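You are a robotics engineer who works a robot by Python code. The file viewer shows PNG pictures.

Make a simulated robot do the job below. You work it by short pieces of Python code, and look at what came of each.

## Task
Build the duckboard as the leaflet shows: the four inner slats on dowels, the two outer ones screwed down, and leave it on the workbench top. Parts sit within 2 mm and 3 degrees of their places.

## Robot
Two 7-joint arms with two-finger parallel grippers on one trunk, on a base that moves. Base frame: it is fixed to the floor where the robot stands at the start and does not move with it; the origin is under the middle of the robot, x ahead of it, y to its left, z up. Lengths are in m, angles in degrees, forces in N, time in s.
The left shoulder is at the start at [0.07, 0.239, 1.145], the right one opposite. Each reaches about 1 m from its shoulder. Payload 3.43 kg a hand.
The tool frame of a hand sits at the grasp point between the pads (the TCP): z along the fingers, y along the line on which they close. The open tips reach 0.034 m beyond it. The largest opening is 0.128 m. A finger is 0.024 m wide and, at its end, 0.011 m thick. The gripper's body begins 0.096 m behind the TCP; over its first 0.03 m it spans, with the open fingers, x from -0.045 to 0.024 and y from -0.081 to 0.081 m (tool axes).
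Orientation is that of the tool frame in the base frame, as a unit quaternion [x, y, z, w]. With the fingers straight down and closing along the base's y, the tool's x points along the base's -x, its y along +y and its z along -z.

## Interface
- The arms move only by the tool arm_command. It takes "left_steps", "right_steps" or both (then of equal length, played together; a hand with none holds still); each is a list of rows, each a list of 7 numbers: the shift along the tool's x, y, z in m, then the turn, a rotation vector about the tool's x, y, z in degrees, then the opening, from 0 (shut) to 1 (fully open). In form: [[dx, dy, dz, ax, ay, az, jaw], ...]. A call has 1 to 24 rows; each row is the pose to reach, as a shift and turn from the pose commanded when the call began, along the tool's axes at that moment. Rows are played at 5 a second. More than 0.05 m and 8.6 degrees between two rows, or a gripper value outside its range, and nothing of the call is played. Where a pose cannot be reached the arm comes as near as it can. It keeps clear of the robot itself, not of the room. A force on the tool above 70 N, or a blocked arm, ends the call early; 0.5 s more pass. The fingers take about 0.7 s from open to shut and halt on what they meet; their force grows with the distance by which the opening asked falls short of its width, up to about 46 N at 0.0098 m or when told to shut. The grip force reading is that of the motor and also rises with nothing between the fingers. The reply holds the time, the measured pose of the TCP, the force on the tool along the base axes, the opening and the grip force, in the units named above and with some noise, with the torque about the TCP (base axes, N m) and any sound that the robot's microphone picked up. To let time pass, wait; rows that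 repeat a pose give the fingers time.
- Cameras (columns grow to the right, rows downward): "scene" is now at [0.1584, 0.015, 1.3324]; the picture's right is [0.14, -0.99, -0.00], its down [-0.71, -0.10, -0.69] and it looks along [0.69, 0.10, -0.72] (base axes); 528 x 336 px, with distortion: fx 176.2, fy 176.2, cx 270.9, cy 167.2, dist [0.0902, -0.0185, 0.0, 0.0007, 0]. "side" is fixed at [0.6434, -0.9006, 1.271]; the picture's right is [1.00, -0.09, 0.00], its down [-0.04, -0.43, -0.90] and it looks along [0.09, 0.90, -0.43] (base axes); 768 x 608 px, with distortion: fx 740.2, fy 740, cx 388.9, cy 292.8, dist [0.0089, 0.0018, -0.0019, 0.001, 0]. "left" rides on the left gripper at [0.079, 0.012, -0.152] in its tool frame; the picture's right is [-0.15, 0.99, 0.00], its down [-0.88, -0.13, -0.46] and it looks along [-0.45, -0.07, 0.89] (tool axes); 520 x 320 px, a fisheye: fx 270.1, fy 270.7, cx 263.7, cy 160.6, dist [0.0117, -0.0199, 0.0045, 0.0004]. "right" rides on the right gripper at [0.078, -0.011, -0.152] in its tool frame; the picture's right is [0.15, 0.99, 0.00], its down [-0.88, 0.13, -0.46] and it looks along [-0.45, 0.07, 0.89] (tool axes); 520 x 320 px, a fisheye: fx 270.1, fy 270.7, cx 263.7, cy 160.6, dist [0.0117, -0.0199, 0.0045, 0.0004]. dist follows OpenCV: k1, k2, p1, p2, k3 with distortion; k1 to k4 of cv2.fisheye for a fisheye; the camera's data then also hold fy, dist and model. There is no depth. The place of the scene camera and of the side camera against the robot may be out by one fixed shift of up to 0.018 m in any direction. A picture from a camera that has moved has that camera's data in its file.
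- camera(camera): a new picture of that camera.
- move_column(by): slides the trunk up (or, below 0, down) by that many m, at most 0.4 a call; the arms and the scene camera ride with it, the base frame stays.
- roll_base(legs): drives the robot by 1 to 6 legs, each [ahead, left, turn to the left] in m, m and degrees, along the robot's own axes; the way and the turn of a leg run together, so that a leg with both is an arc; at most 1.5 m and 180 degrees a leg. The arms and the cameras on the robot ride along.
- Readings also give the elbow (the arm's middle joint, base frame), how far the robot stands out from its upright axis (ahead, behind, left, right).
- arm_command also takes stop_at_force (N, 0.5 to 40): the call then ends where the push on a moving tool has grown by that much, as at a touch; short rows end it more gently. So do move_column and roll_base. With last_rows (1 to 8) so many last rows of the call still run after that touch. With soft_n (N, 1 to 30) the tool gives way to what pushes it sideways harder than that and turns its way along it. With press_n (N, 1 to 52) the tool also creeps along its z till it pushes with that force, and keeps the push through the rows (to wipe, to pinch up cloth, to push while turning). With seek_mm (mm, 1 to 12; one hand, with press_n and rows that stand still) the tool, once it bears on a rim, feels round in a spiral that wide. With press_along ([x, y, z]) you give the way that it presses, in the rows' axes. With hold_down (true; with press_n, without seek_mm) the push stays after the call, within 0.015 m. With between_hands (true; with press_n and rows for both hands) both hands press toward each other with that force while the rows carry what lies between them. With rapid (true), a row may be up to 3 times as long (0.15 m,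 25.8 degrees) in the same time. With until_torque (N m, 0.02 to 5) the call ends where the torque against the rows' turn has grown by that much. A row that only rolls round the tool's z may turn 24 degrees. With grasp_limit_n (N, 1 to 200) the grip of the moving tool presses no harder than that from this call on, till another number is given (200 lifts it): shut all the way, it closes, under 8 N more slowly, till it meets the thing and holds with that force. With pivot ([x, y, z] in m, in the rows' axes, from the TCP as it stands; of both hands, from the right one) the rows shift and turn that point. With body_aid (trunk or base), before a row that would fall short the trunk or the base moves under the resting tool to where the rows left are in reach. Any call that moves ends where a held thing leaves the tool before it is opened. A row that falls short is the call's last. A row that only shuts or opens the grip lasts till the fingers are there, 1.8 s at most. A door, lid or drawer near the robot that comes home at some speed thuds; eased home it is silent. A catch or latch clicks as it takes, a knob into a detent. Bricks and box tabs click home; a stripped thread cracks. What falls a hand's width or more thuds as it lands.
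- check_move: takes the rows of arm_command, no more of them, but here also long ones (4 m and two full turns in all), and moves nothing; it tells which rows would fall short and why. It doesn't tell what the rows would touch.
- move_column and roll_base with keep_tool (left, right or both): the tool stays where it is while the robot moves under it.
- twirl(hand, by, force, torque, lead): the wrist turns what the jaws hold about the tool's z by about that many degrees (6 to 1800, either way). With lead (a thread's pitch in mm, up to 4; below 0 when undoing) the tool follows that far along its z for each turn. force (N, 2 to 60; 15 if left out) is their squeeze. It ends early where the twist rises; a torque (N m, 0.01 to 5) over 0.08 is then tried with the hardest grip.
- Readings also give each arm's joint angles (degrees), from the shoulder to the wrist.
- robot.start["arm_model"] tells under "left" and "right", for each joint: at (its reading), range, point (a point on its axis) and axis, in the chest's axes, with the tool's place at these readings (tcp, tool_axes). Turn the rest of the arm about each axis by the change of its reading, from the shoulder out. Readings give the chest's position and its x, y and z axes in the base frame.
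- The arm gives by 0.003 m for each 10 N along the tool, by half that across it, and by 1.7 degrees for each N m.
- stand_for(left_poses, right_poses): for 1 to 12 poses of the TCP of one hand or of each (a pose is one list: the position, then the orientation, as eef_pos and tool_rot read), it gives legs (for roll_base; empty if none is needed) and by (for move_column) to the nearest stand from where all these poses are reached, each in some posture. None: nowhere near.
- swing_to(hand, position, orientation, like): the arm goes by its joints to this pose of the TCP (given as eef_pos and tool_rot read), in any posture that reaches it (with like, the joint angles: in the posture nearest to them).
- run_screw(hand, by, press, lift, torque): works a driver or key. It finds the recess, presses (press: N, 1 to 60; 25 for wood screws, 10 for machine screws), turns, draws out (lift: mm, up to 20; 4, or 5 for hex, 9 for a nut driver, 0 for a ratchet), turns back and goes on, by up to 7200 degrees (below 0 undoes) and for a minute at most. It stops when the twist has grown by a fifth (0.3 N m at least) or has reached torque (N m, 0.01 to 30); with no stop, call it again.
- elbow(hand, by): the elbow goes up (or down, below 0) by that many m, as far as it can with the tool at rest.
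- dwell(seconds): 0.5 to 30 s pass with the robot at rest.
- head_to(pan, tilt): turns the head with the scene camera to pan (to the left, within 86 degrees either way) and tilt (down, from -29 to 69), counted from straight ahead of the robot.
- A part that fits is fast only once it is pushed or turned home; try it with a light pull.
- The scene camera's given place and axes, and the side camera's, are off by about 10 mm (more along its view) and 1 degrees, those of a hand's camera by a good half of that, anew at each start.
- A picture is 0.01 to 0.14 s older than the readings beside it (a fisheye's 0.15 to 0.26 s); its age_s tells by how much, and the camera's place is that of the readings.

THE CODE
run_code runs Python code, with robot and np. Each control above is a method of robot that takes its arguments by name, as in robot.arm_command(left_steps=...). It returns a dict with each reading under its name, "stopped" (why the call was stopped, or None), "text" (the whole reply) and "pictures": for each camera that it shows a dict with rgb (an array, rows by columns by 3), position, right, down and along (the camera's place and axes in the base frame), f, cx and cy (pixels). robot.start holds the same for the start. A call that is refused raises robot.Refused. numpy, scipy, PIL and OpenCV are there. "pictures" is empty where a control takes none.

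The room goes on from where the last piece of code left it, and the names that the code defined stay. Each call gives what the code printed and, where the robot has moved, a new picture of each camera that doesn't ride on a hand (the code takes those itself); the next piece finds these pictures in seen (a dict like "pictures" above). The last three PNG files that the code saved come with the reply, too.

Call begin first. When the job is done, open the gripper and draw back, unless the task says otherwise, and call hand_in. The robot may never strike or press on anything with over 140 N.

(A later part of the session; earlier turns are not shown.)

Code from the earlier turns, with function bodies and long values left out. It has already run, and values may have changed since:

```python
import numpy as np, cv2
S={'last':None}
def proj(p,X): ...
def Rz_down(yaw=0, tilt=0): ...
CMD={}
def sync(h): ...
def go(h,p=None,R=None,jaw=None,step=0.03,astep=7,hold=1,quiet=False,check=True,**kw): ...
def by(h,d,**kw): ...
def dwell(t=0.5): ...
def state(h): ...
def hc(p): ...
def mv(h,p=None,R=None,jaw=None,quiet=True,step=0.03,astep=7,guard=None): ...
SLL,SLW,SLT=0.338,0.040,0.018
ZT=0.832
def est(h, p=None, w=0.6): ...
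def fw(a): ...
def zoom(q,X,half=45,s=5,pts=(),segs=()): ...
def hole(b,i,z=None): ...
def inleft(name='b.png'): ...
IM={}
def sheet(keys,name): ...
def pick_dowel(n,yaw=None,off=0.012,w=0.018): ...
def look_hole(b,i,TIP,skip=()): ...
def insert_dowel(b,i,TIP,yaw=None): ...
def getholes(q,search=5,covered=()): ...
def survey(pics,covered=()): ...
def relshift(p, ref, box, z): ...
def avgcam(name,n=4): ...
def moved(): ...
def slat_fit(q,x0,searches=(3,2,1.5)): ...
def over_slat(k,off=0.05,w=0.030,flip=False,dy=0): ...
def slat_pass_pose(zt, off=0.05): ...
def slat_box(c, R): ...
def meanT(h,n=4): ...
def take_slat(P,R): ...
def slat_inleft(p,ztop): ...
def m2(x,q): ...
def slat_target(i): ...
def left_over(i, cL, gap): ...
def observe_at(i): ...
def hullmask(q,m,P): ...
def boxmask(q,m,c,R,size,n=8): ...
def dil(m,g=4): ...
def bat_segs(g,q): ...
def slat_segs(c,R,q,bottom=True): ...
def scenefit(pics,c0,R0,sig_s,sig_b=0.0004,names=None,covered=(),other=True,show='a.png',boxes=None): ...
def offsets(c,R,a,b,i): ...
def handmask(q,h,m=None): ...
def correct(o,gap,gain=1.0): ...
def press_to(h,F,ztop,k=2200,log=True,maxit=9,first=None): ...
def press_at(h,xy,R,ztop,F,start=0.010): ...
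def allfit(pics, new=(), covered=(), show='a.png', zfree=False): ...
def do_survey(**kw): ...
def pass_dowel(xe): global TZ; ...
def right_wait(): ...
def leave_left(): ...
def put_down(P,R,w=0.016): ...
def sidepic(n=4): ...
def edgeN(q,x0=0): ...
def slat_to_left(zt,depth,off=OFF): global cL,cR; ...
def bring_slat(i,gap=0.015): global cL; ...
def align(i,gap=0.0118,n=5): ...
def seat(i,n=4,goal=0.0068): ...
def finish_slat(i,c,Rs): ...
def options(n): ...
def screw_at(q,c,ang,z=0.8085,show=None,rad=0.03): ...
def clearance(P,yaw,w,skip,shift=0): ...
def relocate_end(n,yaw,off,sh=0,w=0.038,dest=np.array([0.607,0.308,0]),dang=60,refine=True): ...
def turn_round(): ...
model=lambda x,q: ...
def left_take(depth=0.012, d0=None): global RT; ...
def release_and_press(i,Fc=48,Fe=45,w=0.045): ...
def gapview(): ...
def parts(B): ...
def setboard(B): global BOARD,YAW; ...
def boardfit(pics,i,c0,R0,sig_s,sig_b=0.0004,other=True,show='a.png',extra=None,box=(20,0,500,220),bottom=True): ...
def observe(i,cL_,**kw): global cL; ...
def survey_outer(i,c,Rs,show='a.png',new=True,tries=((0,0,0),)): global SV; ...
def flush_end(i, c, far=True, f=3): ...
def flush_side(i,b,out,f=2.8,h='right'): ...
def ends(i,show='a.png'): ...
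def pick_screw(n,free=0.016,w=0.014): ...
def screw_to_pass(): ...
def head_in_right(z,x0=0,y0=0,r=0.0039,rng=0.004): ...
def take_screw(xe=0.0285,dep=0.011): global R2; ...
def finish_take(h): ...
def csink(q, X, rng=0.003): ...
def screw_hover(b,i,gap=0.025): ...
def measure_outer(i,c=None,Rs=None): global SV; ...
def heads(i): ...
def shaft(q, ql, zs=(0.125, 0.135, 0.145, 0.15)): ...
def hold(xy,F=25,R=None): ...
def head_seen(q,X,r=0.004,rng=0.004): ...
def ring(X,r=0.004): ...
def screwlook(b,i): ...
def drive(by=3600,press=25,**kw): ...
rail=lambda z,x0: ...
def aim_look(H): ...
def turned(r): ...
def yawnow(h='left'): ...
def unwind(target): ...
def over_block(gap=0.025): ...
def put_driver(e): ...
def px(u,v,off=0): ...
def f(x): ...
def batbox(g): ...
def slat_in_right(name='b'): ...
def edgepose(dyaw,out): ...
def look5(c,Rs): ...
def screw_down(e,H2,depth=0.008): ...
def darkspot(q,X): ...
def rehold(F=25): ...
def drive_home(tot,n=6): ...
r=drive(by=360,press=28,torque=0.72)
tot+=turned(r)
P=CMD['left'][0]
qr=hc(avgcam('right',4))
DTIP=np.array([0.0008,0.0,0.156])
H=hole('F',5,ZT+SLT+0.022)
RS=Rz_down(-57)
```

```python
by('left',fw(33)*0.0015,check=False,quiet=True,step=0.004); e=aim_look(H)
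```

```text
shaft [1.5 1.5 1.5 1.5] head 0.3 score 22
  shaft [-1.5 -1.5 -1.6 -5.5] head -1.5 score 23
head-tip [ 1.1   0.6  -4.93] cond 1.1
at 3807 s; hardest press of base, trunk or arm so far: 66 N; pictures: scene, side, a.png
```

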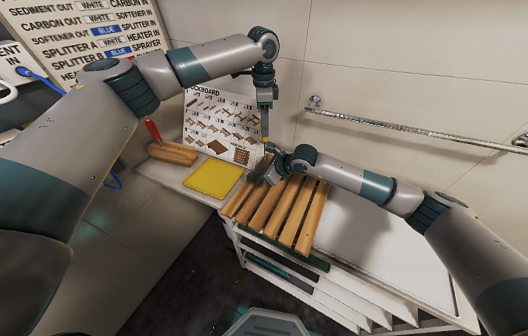

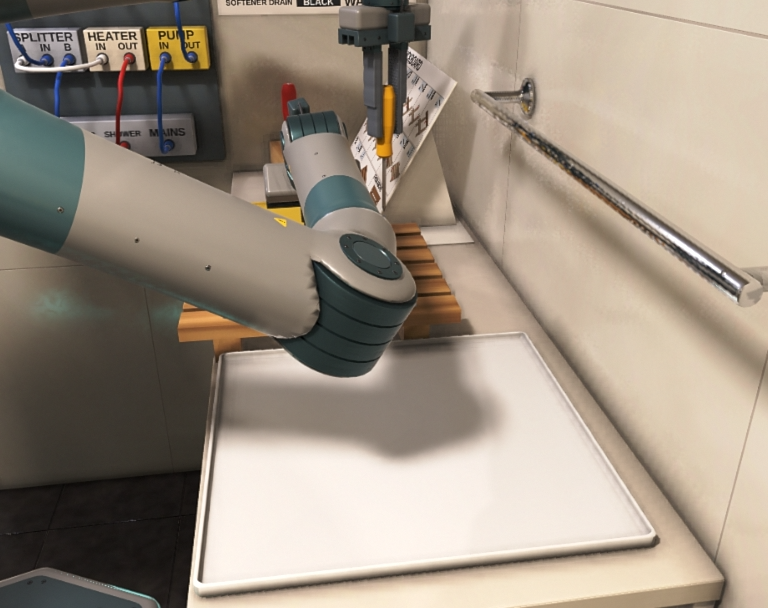

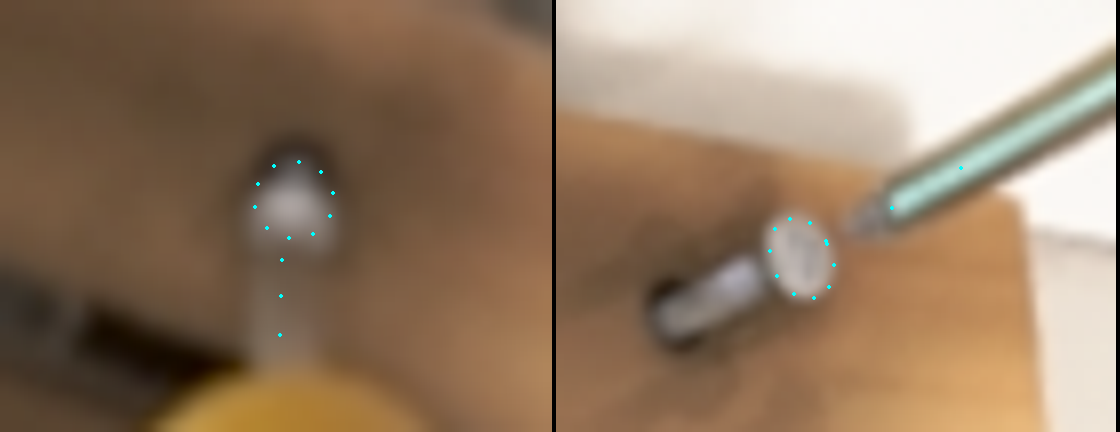

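```python
r=drive(by=400); tot=turned(r); screwlook('F',5)
```

```text
3845.4 [0.7511, 0.1926, 1.0238] [1.3, -0.8, -0.6] 0.0265 [0.4562, 0.3461, 1.1885] right [-0.3, 0.7, 24.8] | stops so far: 1; turned: 397.0 | stopped: None
at 3846 s; hardest press of base, trunk or arm so far: 66 N; pictures: scene, side, a.png
```

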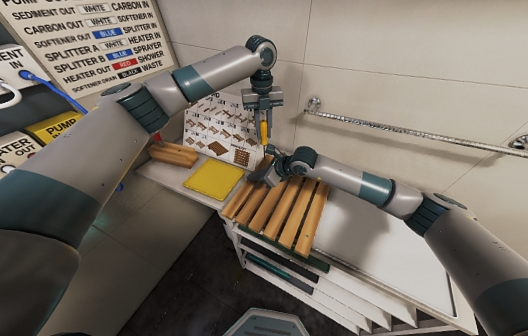

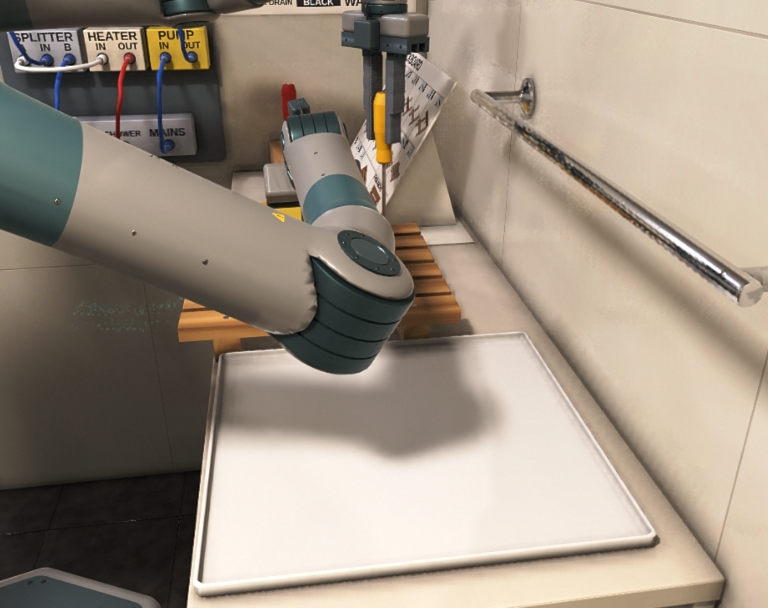

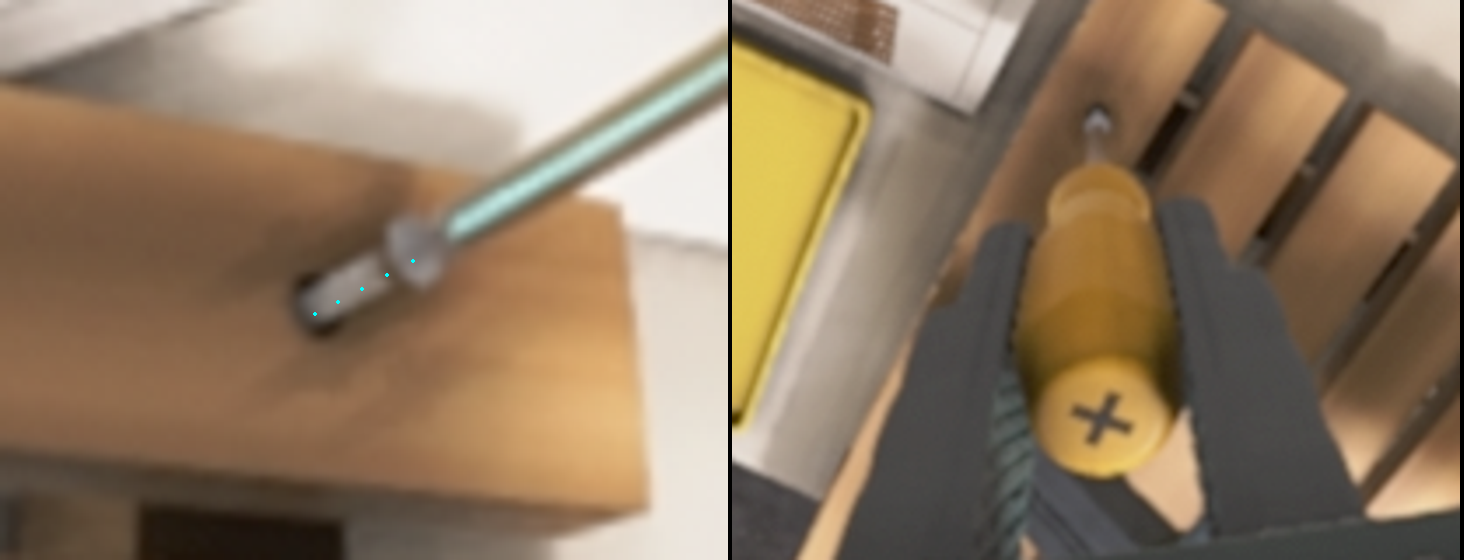

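```python
tot=drive_home(tot,n=7); screwlook('F',5)
```

```text
3892.4 [0.7507, 0.1924, 1.0193] [1.8, -1.2, 0.1] 0.0265 [0.4556, 0.3516, 1.1857] right [0.0, 0.0, 24.1] | stops so far: 1; turned: 717.0 | stopped: None
3936.1 [0.7496, 0.1905, 1.0152] [1.2, 0.4, -0.6] 0.0265 [0.4556, 0.3533, 1.1845] right [-0.4, 0.1, 24.3] | stops so far: 1; turned: 717.0 | stopped: None
3979.8 [0.7499, 0.1931, 1.0139] [1.3, -0.5, -1.0] 0.0265 [0.4545, 0.3488, 1.1819] right [1.0, -0.9, 23.8] | stops so far: 1; turned: 717.0 | stopped: None
4031.7 [0.7504, 0.1918, 1.0132] [0.0, 0.1, -0.9] 0.0265 [0.4548, 0.3519, 1.1796] right [0.3, -1.3, 24.4] | stops so far: 1; turned: 546.0 | stopped: None
4081.7 [0.7495, 0.1931, 1.0096] [0.3, -0.2, -1.0] 0.0265 [0.4589, 0.347, 1.1775] right [0.8, -0.5, 24.8] | stops so far: 1; turned: 604.0 | stopped: None
4106.8 [0.748, 0.193, 1.0055] [-0.4, -0.4, -0.9] 0.0265 [0.4564, 0.3485, 1.1797] right [0.9, 0.1, 25.1] | stops so far: 1; turned: 271.0; stopped: the bit has found no recess | stopped: the bit has found no recess
total 3969.0 [0.6679, -0.3403, 0.9872]
at 4108 s; hardest press of base, trunk or arm so far: 66 N; pictures: scene, side, a.png
```

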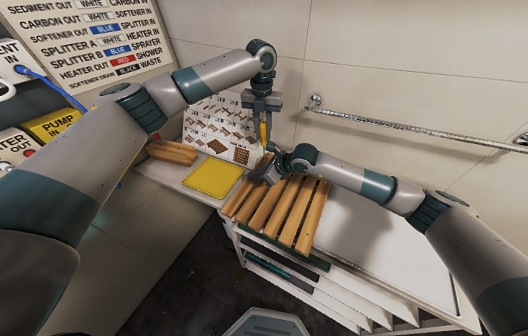

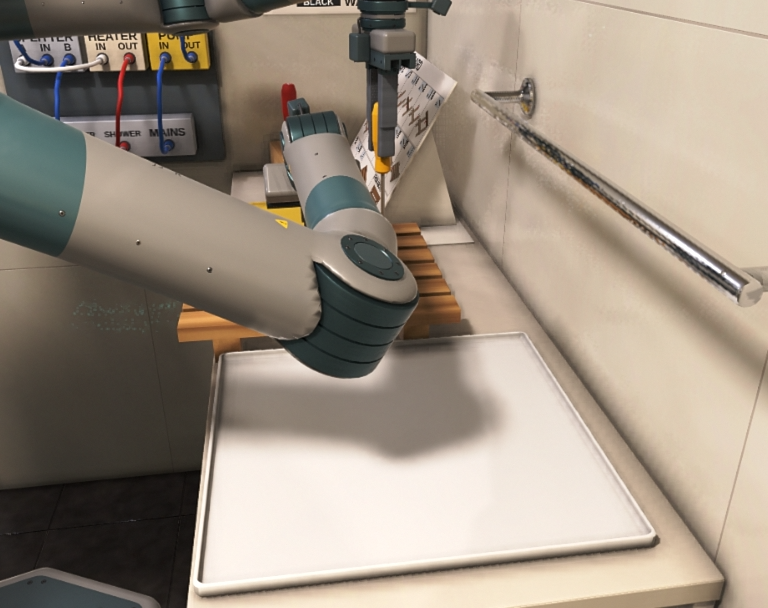

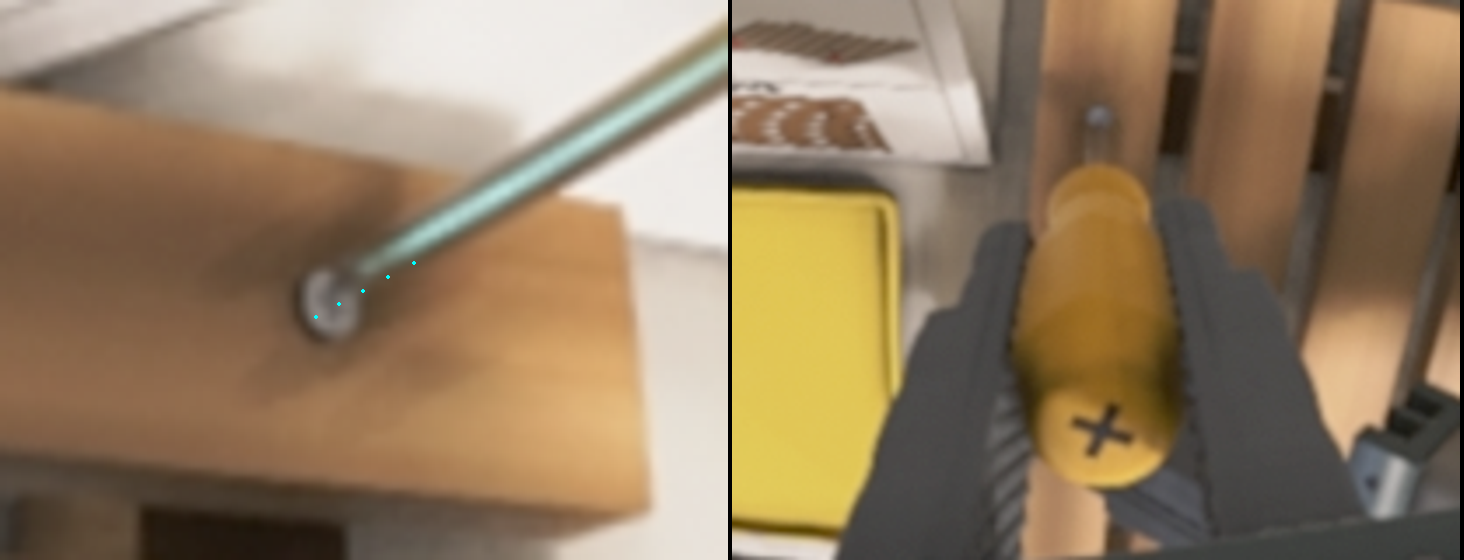

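```python
import inspect
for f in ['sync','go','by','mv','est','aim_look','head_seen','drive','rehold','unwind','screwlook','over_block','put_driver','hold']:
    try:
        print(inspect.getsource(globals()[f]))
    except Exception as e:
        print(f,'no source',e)
print(state())
```

```text
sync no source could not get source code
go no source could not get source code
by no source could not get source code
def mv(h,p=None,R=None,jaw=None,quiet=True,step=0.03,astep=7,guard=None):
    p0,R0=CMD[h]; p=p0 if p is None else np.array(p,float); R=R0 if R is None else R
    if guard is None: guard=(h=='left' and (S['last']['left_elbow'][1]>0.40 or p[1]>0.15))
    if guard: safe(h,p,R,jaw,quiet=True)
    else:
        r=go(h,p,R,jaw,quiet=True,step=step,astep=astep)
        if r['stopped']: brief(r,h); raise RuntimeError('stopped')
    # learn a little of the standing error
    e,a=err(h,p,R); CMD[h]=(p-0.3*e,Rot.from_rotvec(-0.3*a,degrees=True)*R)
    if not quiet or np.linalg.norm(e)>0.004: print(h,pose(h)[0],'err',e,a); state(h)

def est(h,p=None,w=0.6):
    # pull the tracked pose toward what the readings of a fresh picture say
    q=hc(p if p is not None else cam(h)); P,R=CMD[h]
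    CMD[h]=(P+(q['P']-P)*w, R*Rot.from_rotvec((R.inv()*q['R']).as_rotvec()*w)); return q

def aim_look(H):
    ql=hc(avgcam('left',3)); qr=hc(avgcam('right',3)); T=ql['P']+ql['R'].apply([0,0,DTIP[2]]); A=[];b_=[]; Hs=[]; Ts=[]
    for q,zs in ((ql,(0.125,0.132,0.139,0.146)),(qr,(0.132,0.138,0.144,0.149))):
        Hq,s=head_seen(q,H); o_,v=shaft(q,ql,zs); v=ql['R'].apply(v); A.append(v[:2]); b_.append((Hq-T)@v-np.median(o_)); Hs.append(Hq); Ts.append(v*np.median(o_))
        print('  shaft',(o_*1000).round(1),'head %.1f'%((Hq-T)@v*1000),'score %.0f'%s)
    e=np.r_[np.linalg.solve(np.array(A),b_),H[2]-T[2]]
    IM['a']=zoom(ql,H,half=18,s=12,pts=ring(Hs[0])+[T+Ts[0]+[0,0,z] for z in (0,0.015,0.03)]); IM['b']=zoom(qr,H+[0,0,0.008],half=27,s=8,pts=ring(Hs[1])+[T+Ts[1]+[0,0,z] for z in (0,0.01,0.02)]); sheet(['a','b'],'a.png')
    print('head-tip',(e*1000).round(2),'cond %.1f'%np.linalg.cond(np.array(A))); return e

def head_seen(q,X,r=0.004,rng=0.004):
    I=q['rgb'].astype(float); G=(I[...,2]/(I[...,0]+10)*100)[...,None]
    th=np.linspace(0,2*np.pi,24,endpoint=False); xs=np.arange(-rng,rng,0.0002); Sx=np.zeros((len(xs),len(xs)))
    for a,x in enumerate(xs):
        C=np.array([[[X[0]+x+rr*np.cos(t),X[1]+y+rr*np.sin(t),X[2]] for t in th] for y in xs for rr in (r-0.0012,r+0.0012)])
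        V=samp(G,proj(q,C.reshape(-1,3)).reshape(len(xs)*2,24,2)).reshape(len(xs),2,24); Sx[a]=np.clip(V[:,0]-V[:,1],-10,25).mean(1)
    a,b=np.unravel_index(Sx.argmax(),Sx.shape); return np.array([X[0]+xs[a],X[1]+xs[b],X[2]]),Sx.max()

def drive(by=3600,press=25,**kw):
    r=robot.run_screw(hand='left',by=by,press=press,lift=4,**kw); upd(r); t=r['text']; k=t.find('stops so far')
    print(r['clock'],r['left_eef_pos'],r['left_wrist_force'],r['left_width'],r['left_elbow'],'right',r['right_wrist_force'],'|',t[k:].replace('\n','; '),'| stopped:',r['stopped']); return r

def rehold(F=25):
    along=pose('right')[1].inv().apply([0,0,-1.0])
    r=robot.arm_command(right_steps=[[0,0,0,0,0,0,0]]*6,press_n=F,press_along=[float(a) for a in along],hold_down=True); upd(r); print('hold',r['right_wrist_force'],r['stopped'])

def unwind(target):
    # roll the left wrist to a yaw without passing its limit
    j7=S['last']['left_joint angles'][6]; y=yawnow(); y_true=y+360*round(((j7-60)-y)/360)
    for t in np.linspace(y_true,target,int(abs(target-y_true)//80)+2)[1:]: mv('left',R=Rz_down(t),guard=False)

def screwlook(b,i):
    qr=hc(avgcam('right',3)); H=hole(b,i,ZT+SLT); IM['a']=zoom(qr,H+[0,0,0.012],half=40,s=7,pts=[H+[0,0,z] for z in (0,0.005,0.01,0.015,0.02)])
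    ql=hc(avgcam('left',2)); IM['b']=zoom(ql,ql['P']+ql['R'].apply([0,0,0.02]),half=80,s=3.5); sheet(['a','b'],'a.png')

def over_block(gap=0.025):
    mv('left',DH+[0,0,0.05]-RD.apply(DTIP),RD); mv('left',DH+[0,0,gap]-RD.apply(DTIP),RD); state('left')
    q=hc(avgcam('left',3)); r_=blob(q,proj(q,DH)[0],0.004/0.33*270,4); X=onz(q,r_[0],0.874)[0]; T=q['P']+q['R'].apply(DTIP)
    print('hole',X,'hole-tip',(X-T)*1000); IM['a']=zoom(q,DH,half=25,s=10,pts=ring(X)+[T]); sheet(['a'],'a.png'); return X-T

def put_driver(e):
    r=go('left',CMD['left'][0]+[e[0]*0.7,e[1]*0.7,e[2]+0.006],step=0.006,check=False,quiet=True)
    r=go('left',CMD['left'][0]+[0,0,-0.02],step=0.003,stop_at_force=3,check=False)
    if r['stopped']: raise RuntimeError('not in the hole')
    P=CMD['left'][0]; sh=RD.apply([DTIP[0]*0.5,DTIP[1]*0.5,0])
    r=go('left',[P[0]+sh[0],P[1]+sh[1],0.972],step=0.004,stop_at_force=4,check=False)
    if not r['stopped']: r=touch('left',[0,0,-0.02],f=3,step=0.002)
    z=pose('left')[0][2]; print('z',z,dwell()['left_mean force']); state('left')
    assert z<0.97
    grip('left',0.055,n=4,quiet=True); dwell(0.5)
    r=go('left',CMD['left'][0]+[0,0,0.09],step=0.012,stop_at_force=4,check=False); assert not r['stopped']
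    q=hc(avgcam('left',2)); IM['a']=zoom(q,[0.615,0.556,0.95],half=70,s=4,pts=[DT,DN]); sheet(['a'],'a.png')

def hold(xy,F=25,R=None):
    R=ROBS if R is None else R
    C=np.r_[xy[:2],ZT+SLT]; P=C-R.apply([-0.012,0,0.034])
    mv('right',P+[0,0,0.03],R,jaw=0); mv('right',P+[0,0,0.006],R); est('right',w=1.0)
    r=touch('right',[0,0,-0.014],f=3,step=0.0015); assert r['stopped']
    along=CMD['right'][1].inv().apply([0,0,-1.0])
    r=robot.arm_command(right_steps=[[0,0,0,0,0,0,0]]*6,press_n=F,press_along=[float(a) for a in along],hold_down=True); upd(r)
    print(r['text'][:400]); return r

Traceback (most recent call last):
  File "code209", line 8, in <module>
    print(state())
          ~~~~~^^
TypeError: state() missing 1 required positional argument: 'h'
at 4108 s; hardest press of base, trunk or arm so far: 66 N; pictures: none, as the robot has not moved
```

```python
sync('left')
r=go('left',CMD['left'][0]+[0,0,0.004],step=0.002,check=False,quiet=True)
state('left'); state('right'); print(yawnow(), S['last']['left_joint angles'], DTIP)
H=hole('F',5,ZT+SLT+0.0025)
ql=hc(avgcam('left',3)); qr=hc(avgcam('right',3))
print(ql['P'], ql['R'].as_rotvec(degrees=True), ql['R'].apply([0,0,1]))
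IM['a']=zoom(ql,H,half=25,s=10); IM['b']=zoom(qr,H+[0,0,0.008],half=32,s=8); sheet(['a','b'],'a.png')
```

```text
left elbow [0.4589, 0.348, 1.1779] q [87.5, 19.3, -76.1, 75.6, 85.0, -102.4, -129.1] chest [0.1393, -0.1563, 1.1891] base [0.1345, -0.1576, 21.5]
right elbow [0.6679, -0.3403, 0.9872] q [59.3, 21.3, -73.2, 105.3, -122.1, 53.0, 6.0] chest [0.1393, -0.1563, 1.1891] base [0.1345, -0.1576, 21.5]
-162.8655934104946 [87.5, 19.3, -76.1, 75.6, 85.0, -102.4, -129.1] [0.0008 0.     0.156 ]
[0.7479 0.193  1.0084] [177.7802  26.5191  -1.2547] [-0.0132 -0.0063 -0.9999]
at 4110 s; hardest press of base, trunk or arm so far: 66 N; pictures: scene, side, a.png
```

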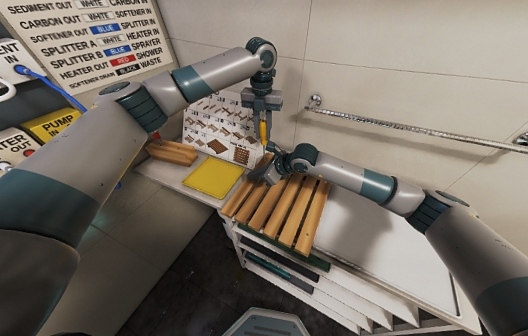

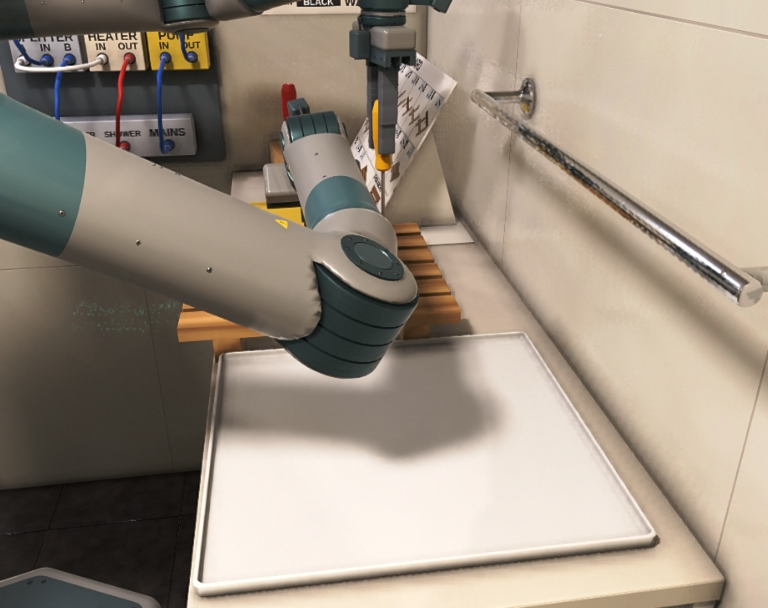

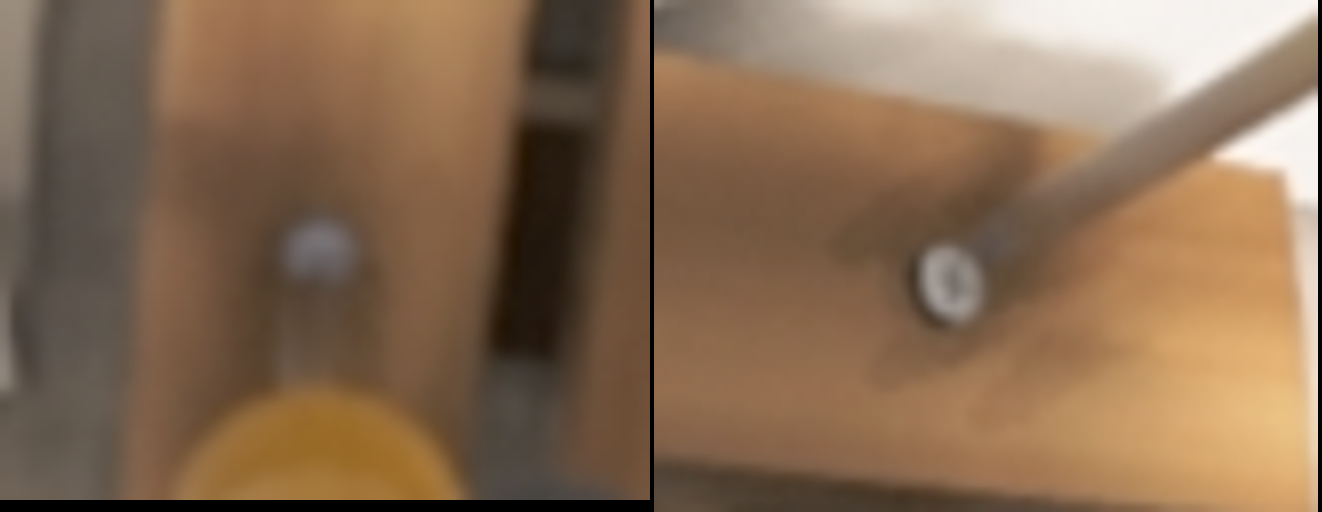

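```python
DTIP=np.array([0.002,0,0.153])
e=aim_look(H)
ql=hc(avgcam('left',3)); qr=hc(avgcam('right',3))
for q in (ql,qr):
    c=np.array(q['position']) if 'position' in q else None
    d=H-c; d[2]=0; d/=np.linalg.norm(d); print('view dir',d,'dist',np.linalg.norm(H-c))
    for nm,v in (('x',[0.001,0,0]),('y',[0,0.001,0]),('z',[0,0,0.001])): print(nm,(proj(q,H+v)-proj(q,H)).round(2))
    print(proj(q,H))
```

```text
shaft [ 1.5 -5.2 -5.3 -5.4] head -0.7 score 24
  shaft [-2.3  5.5 -3.2  3.1] head 3.1 score 24
head-tip [16.23  7.29 -2.88] cond 4.8
view dir [-0.9786 -0.2056  0.    ] dist 0.3260617484900174
x [[ 0.13 -0.8 ]]
y [[-0.83 -0.12]]
z [[0.01 0.19]]
[[265.8434  90.0039]]
view dir [0.8526 0.5226 0.    ] dist 0.23033778227974763
x [[0.97 0.2 ]]
y [[-0.03 -1.16]]
z [[ 0.67 -0.36]]
[[403.3384 180.9164]]
at 4112 s; hardest press of base, trunk or arm so far: 66 N; pictures: scene, side, a.png
```

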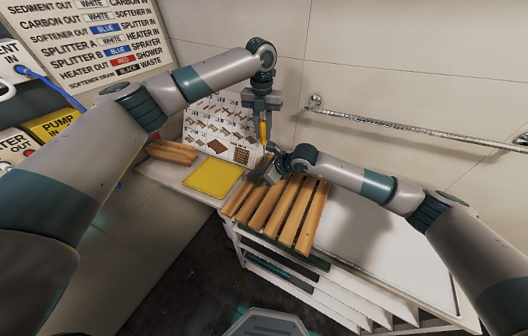

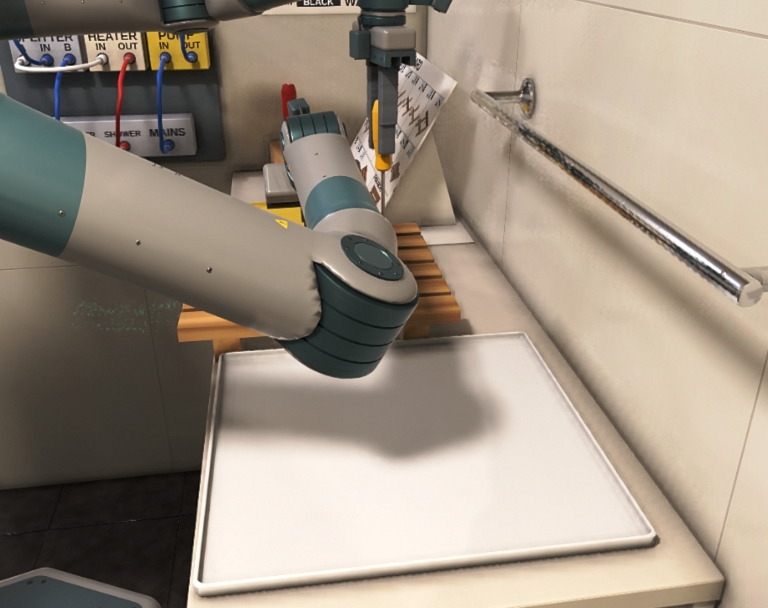

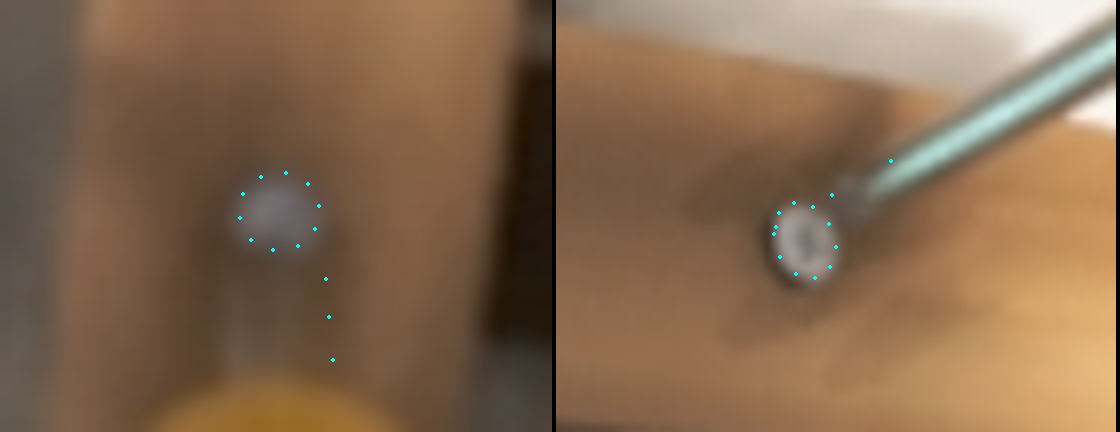

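```python
r=go('left',CMD['left'][0]+[0.0004,-0.0011,0.003],step=0.002,check=False,quiet=True)
unwind(-57); est('left'); state('left')
def aimpic(H):
    ql=hc(avgcam('left',3)); qr=hc(avgcam('right',3))
    Hl,_=head_seen(ql,H); Hr,_=head_seen(qr,H)
    IM['a']=zoom(ql,H+[0,0,0.01],half=22,s=12,pts=[Hl+[0,0,z] for z in (0,0.01,0.02,0.03,0.04,0.05)]); IM['b']=zoom(qr,H+[0,0,0.012],half=33,s=8,pts=[Hr+[0,0,z] for z in (0,0.005,0.01,0.015,0.02,0.03,0.04)]); sheet(['a','b'],'a.png')
    print('heads',Hl,Hr,'TCP',ql['P'],'z axis',ql['R'].apply([0,0,1]))
    for q in (ql,qr):
        print([ (nm,(proj(q,H+v)-proj(q,H)).round(2).tolist()) for nm,v in (('x',[0.001,0,0]),('y',[0,0.001,0]),('z',[0,0,0.001]))])
    return ql,qr
ql,qr=aimpic(H)
```

```text
left elbow [0.4575, 0.3435, 1.1598] q [84.3, 18.5, -69.7, 76.4, 80.0, -106.5, -23.2] chest [0.1393, -0.1563, 1.1891] base [0.1345, -0.1576, 21.5]
heads [0.7515 0.1922 0.8525] [0.7513 0.192  0.8525] TCP [0.7485 0.1895 1.0107] z axis [-0.0024  0.0007 -1.    ]
[('x', [[0.75, 0.34]]), ('y', [[0.35, -0.73]]), ('z', [[0.01, 0.19]])]
[('x', [[0.97, 0.2]]), ('y', [[-0.03, -1.16]]), ('z', [[0.67, -0.36]])]
at 4118 s; hardest press of base, trunk or arm so far: 66 N; pictures: scene, side, a.png
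```

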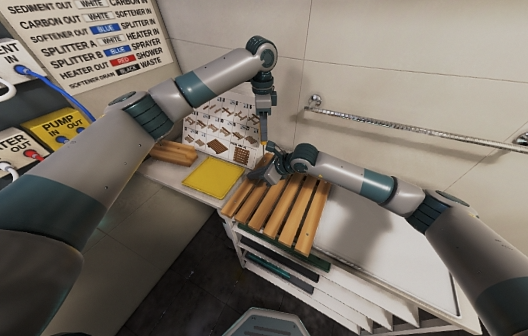

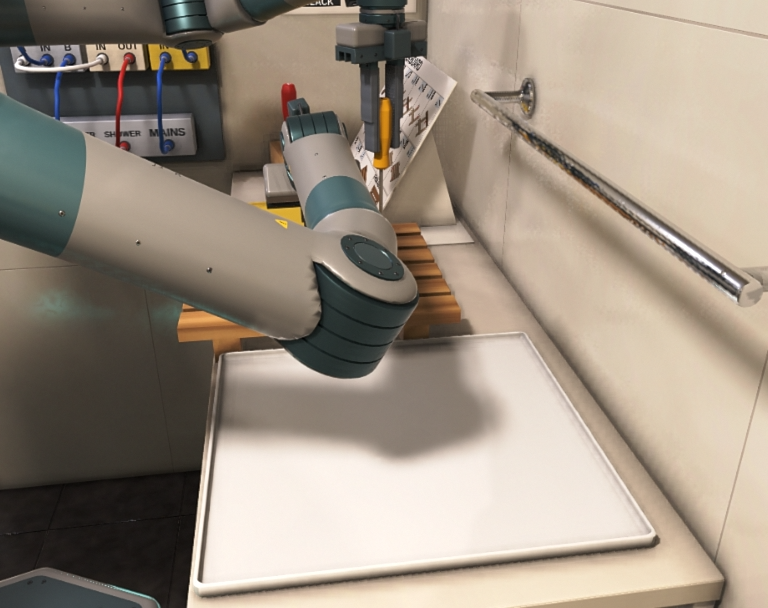

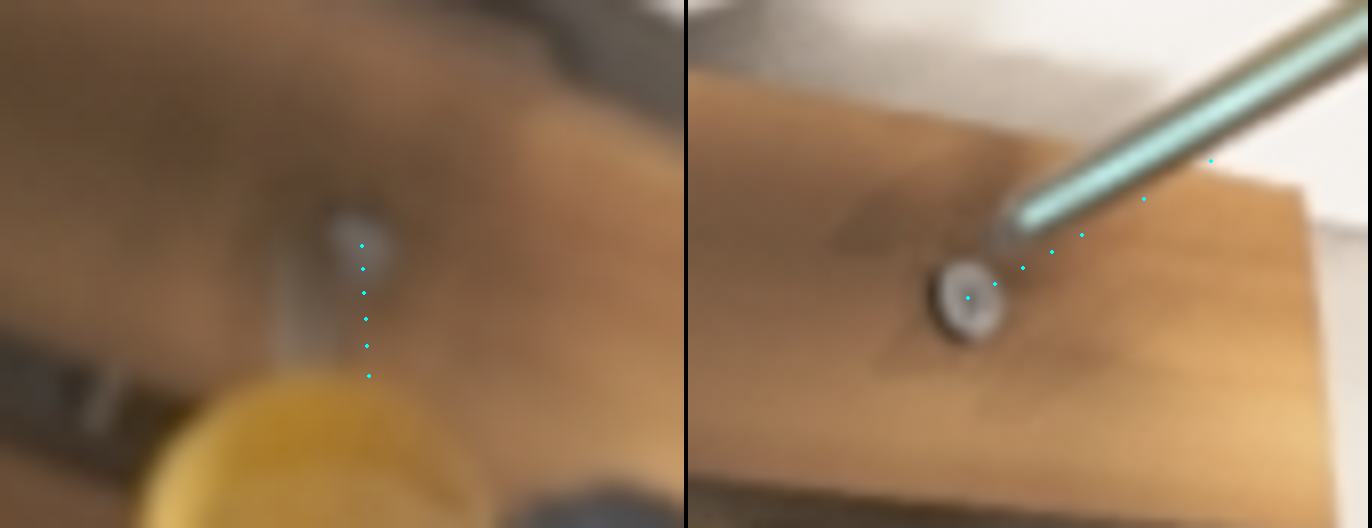

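```python
mv('left',CMD['left'][0]+[0.006,-0.001,0.0005],guard=False); state('left')
ql,qr=aimpic(H)
```

```text
left elbow [0.463, 0.3387, 1.1608] q [84.6, 17.7, -69.8, 74.8, 79.7, -106.3, -24.0] chest [0.1395, -0.1564, 1.1891] base [0.1345, -0.1576, 21.5]
heads [0.7501 0.193  0.8525] [0.7513 0.192  0.8525] TCP [0.7541 0.19   1.0124] z axis [-0.0023  0.0014 -1.    ]
[('x', [[0.75, 0.33]]), ('y', [[0.34, -0.73]]), ('z', [[-0.0, 0.18]])]
[('x', [[0.97, 0.2]]), ('y', [[-0.03, -1.16]]), ('z', [[0.67, -0.36]])]
at 4120 s; hardest press of base, trunk or arm so far: 66 N; pictures: scene, side, a.png
```

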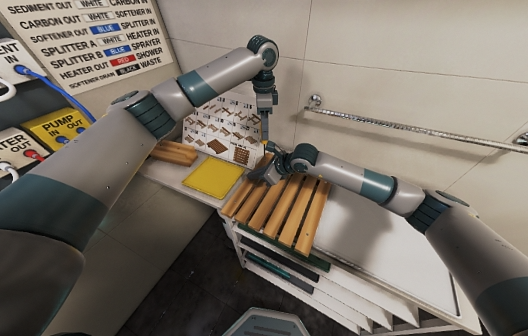

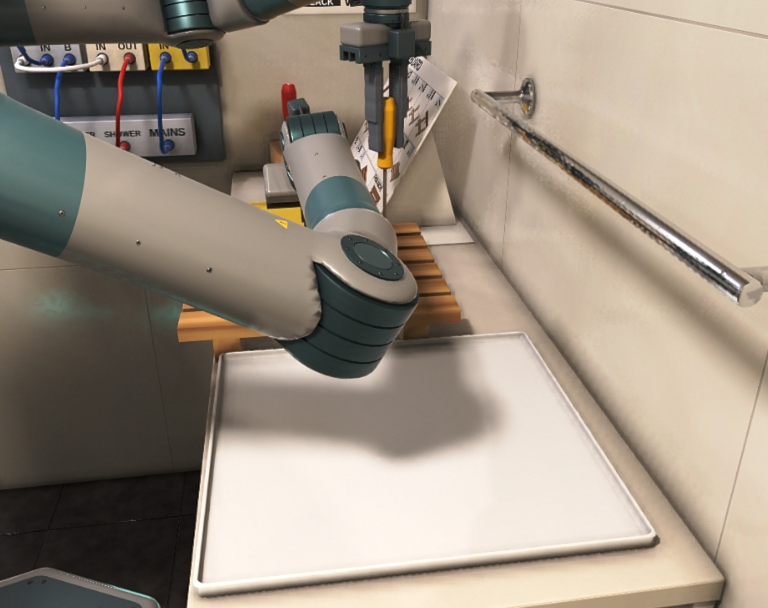

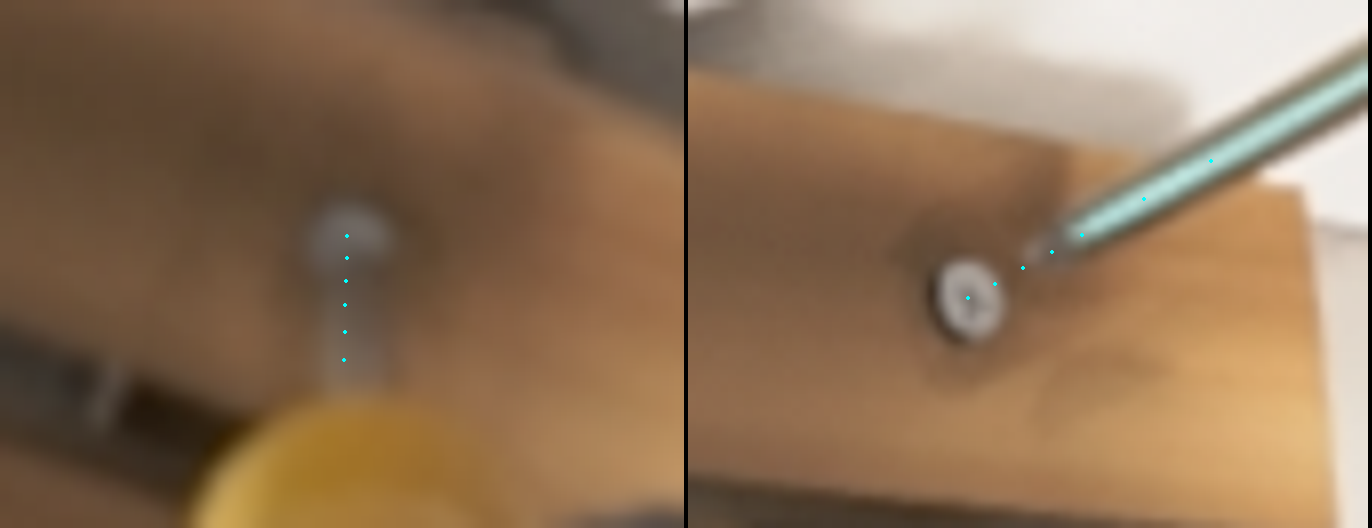

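```python
r=go('left',CMD['left'][0]+[0.0002,-0.0006,-0.002],step=0.002,check=False,quiet=True)
print(dwell(0.6)['right_mean force'])
rehold()
r=drive(by=720); tot+=turned(r); print(tot)
screwlook('F',5)
```

```text
[0.46, 0.39, 26.16]
hold [0.8, -0.5, 24.2] None
4155.1 [0.75, 0.1915, 0.9926] [-1.2, 0.9, 1.6] 0.0265 [0.46, 0.346, 1.167] right [-0.3, 0.6, 24.4] | stops so far: 1; turned: 199.0; stopped: the bit has found no recess | stopped: the bit has found no recess
4168.0
at 4156 s; hardest press of base, trunk or arm so far: 66 N; pictures: scene, side, a.png
```

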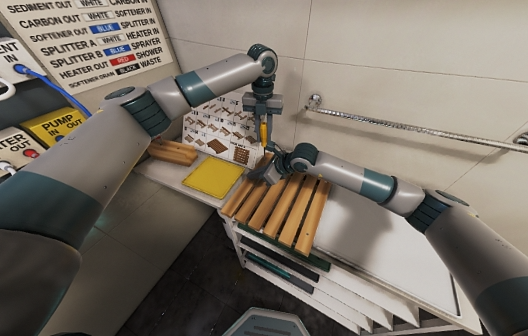

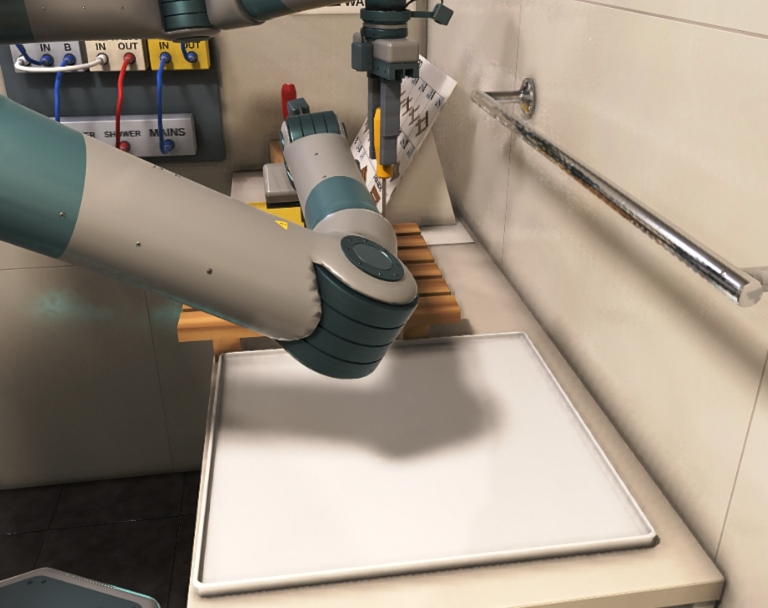

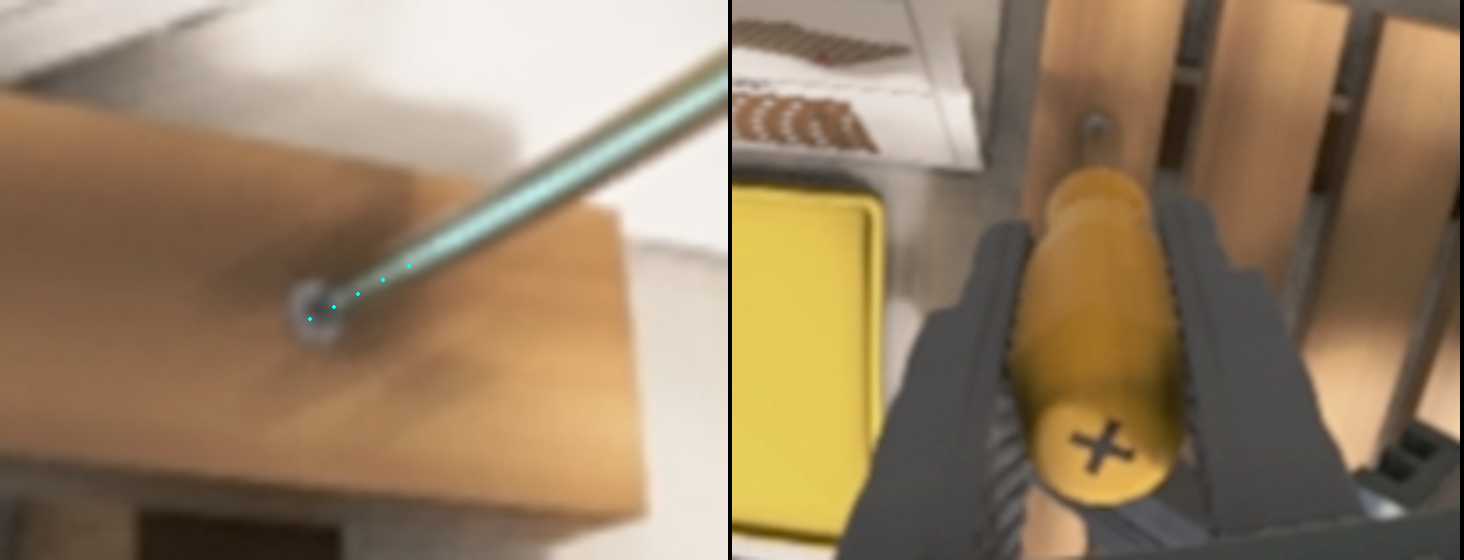

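```python
d=dwell(0.6); print({k:v for k,v in d.items() if k.startswith('left')})
sync('left')
r=go('left',CMD['left'][0]+[0,0,0.009],step=0.002,check=False,quiet=True); print(r['left_wrist_force'])
H=hole('F',5,ZT+SLT+0.0015)
ql,qr=aimpic(H); state('left')
```

```text
{'left_eef_pos': [0.7498, 0.1916, 0.9926], 'left_tool_rot': [0.985, 0.17, -0.011, 0.002], 'left_wrist_force': [-0.5, -0.9, 2.2], 'left_mean force': [-0.77, 0.11, 2.23], 'left_wrist_torque': [-0.01, 0.1, -0.03], 'left_width': 0.0265, 'left_gripper_force': 45.0, 'left_joint angles': [86.1, 18.9, -75.9, 75.0, 83.8, -102.2, -127.0], 'left_elbow': [0.4561, 0.3443, 1.1676]}
[0.1, -0.2, 0.1]
heads [0.7527 0.193  0.8515] [0.7505 0.1918 0.8515] TCP [0.7497 0.1922 1.0013] z axis [-0.0169 -0.0049 -0.9998]
[('x', [[0.17, -0.81]]), ('y', [[-0.84, -0.16]]), ('z', [[0.01, 0.2]])]
[('x', [[0.96, 0.19]]), ('y', [[-0.03, -1.16]]), ('z', [[0.67, -0.36]])]
left elbow [0.4576, 0.3458, 1.1735] q [86.7, 18.9, -75.5, 75.0, 84.1, -102.7, -127.0] chest [0.1393, -0.1557, 1.1866] base [0.1345, -0.1576, 21.5]
at 4159 s; hardest press of base, trunk or arm so far: 66 N; pictures: scene, side, a.png
```

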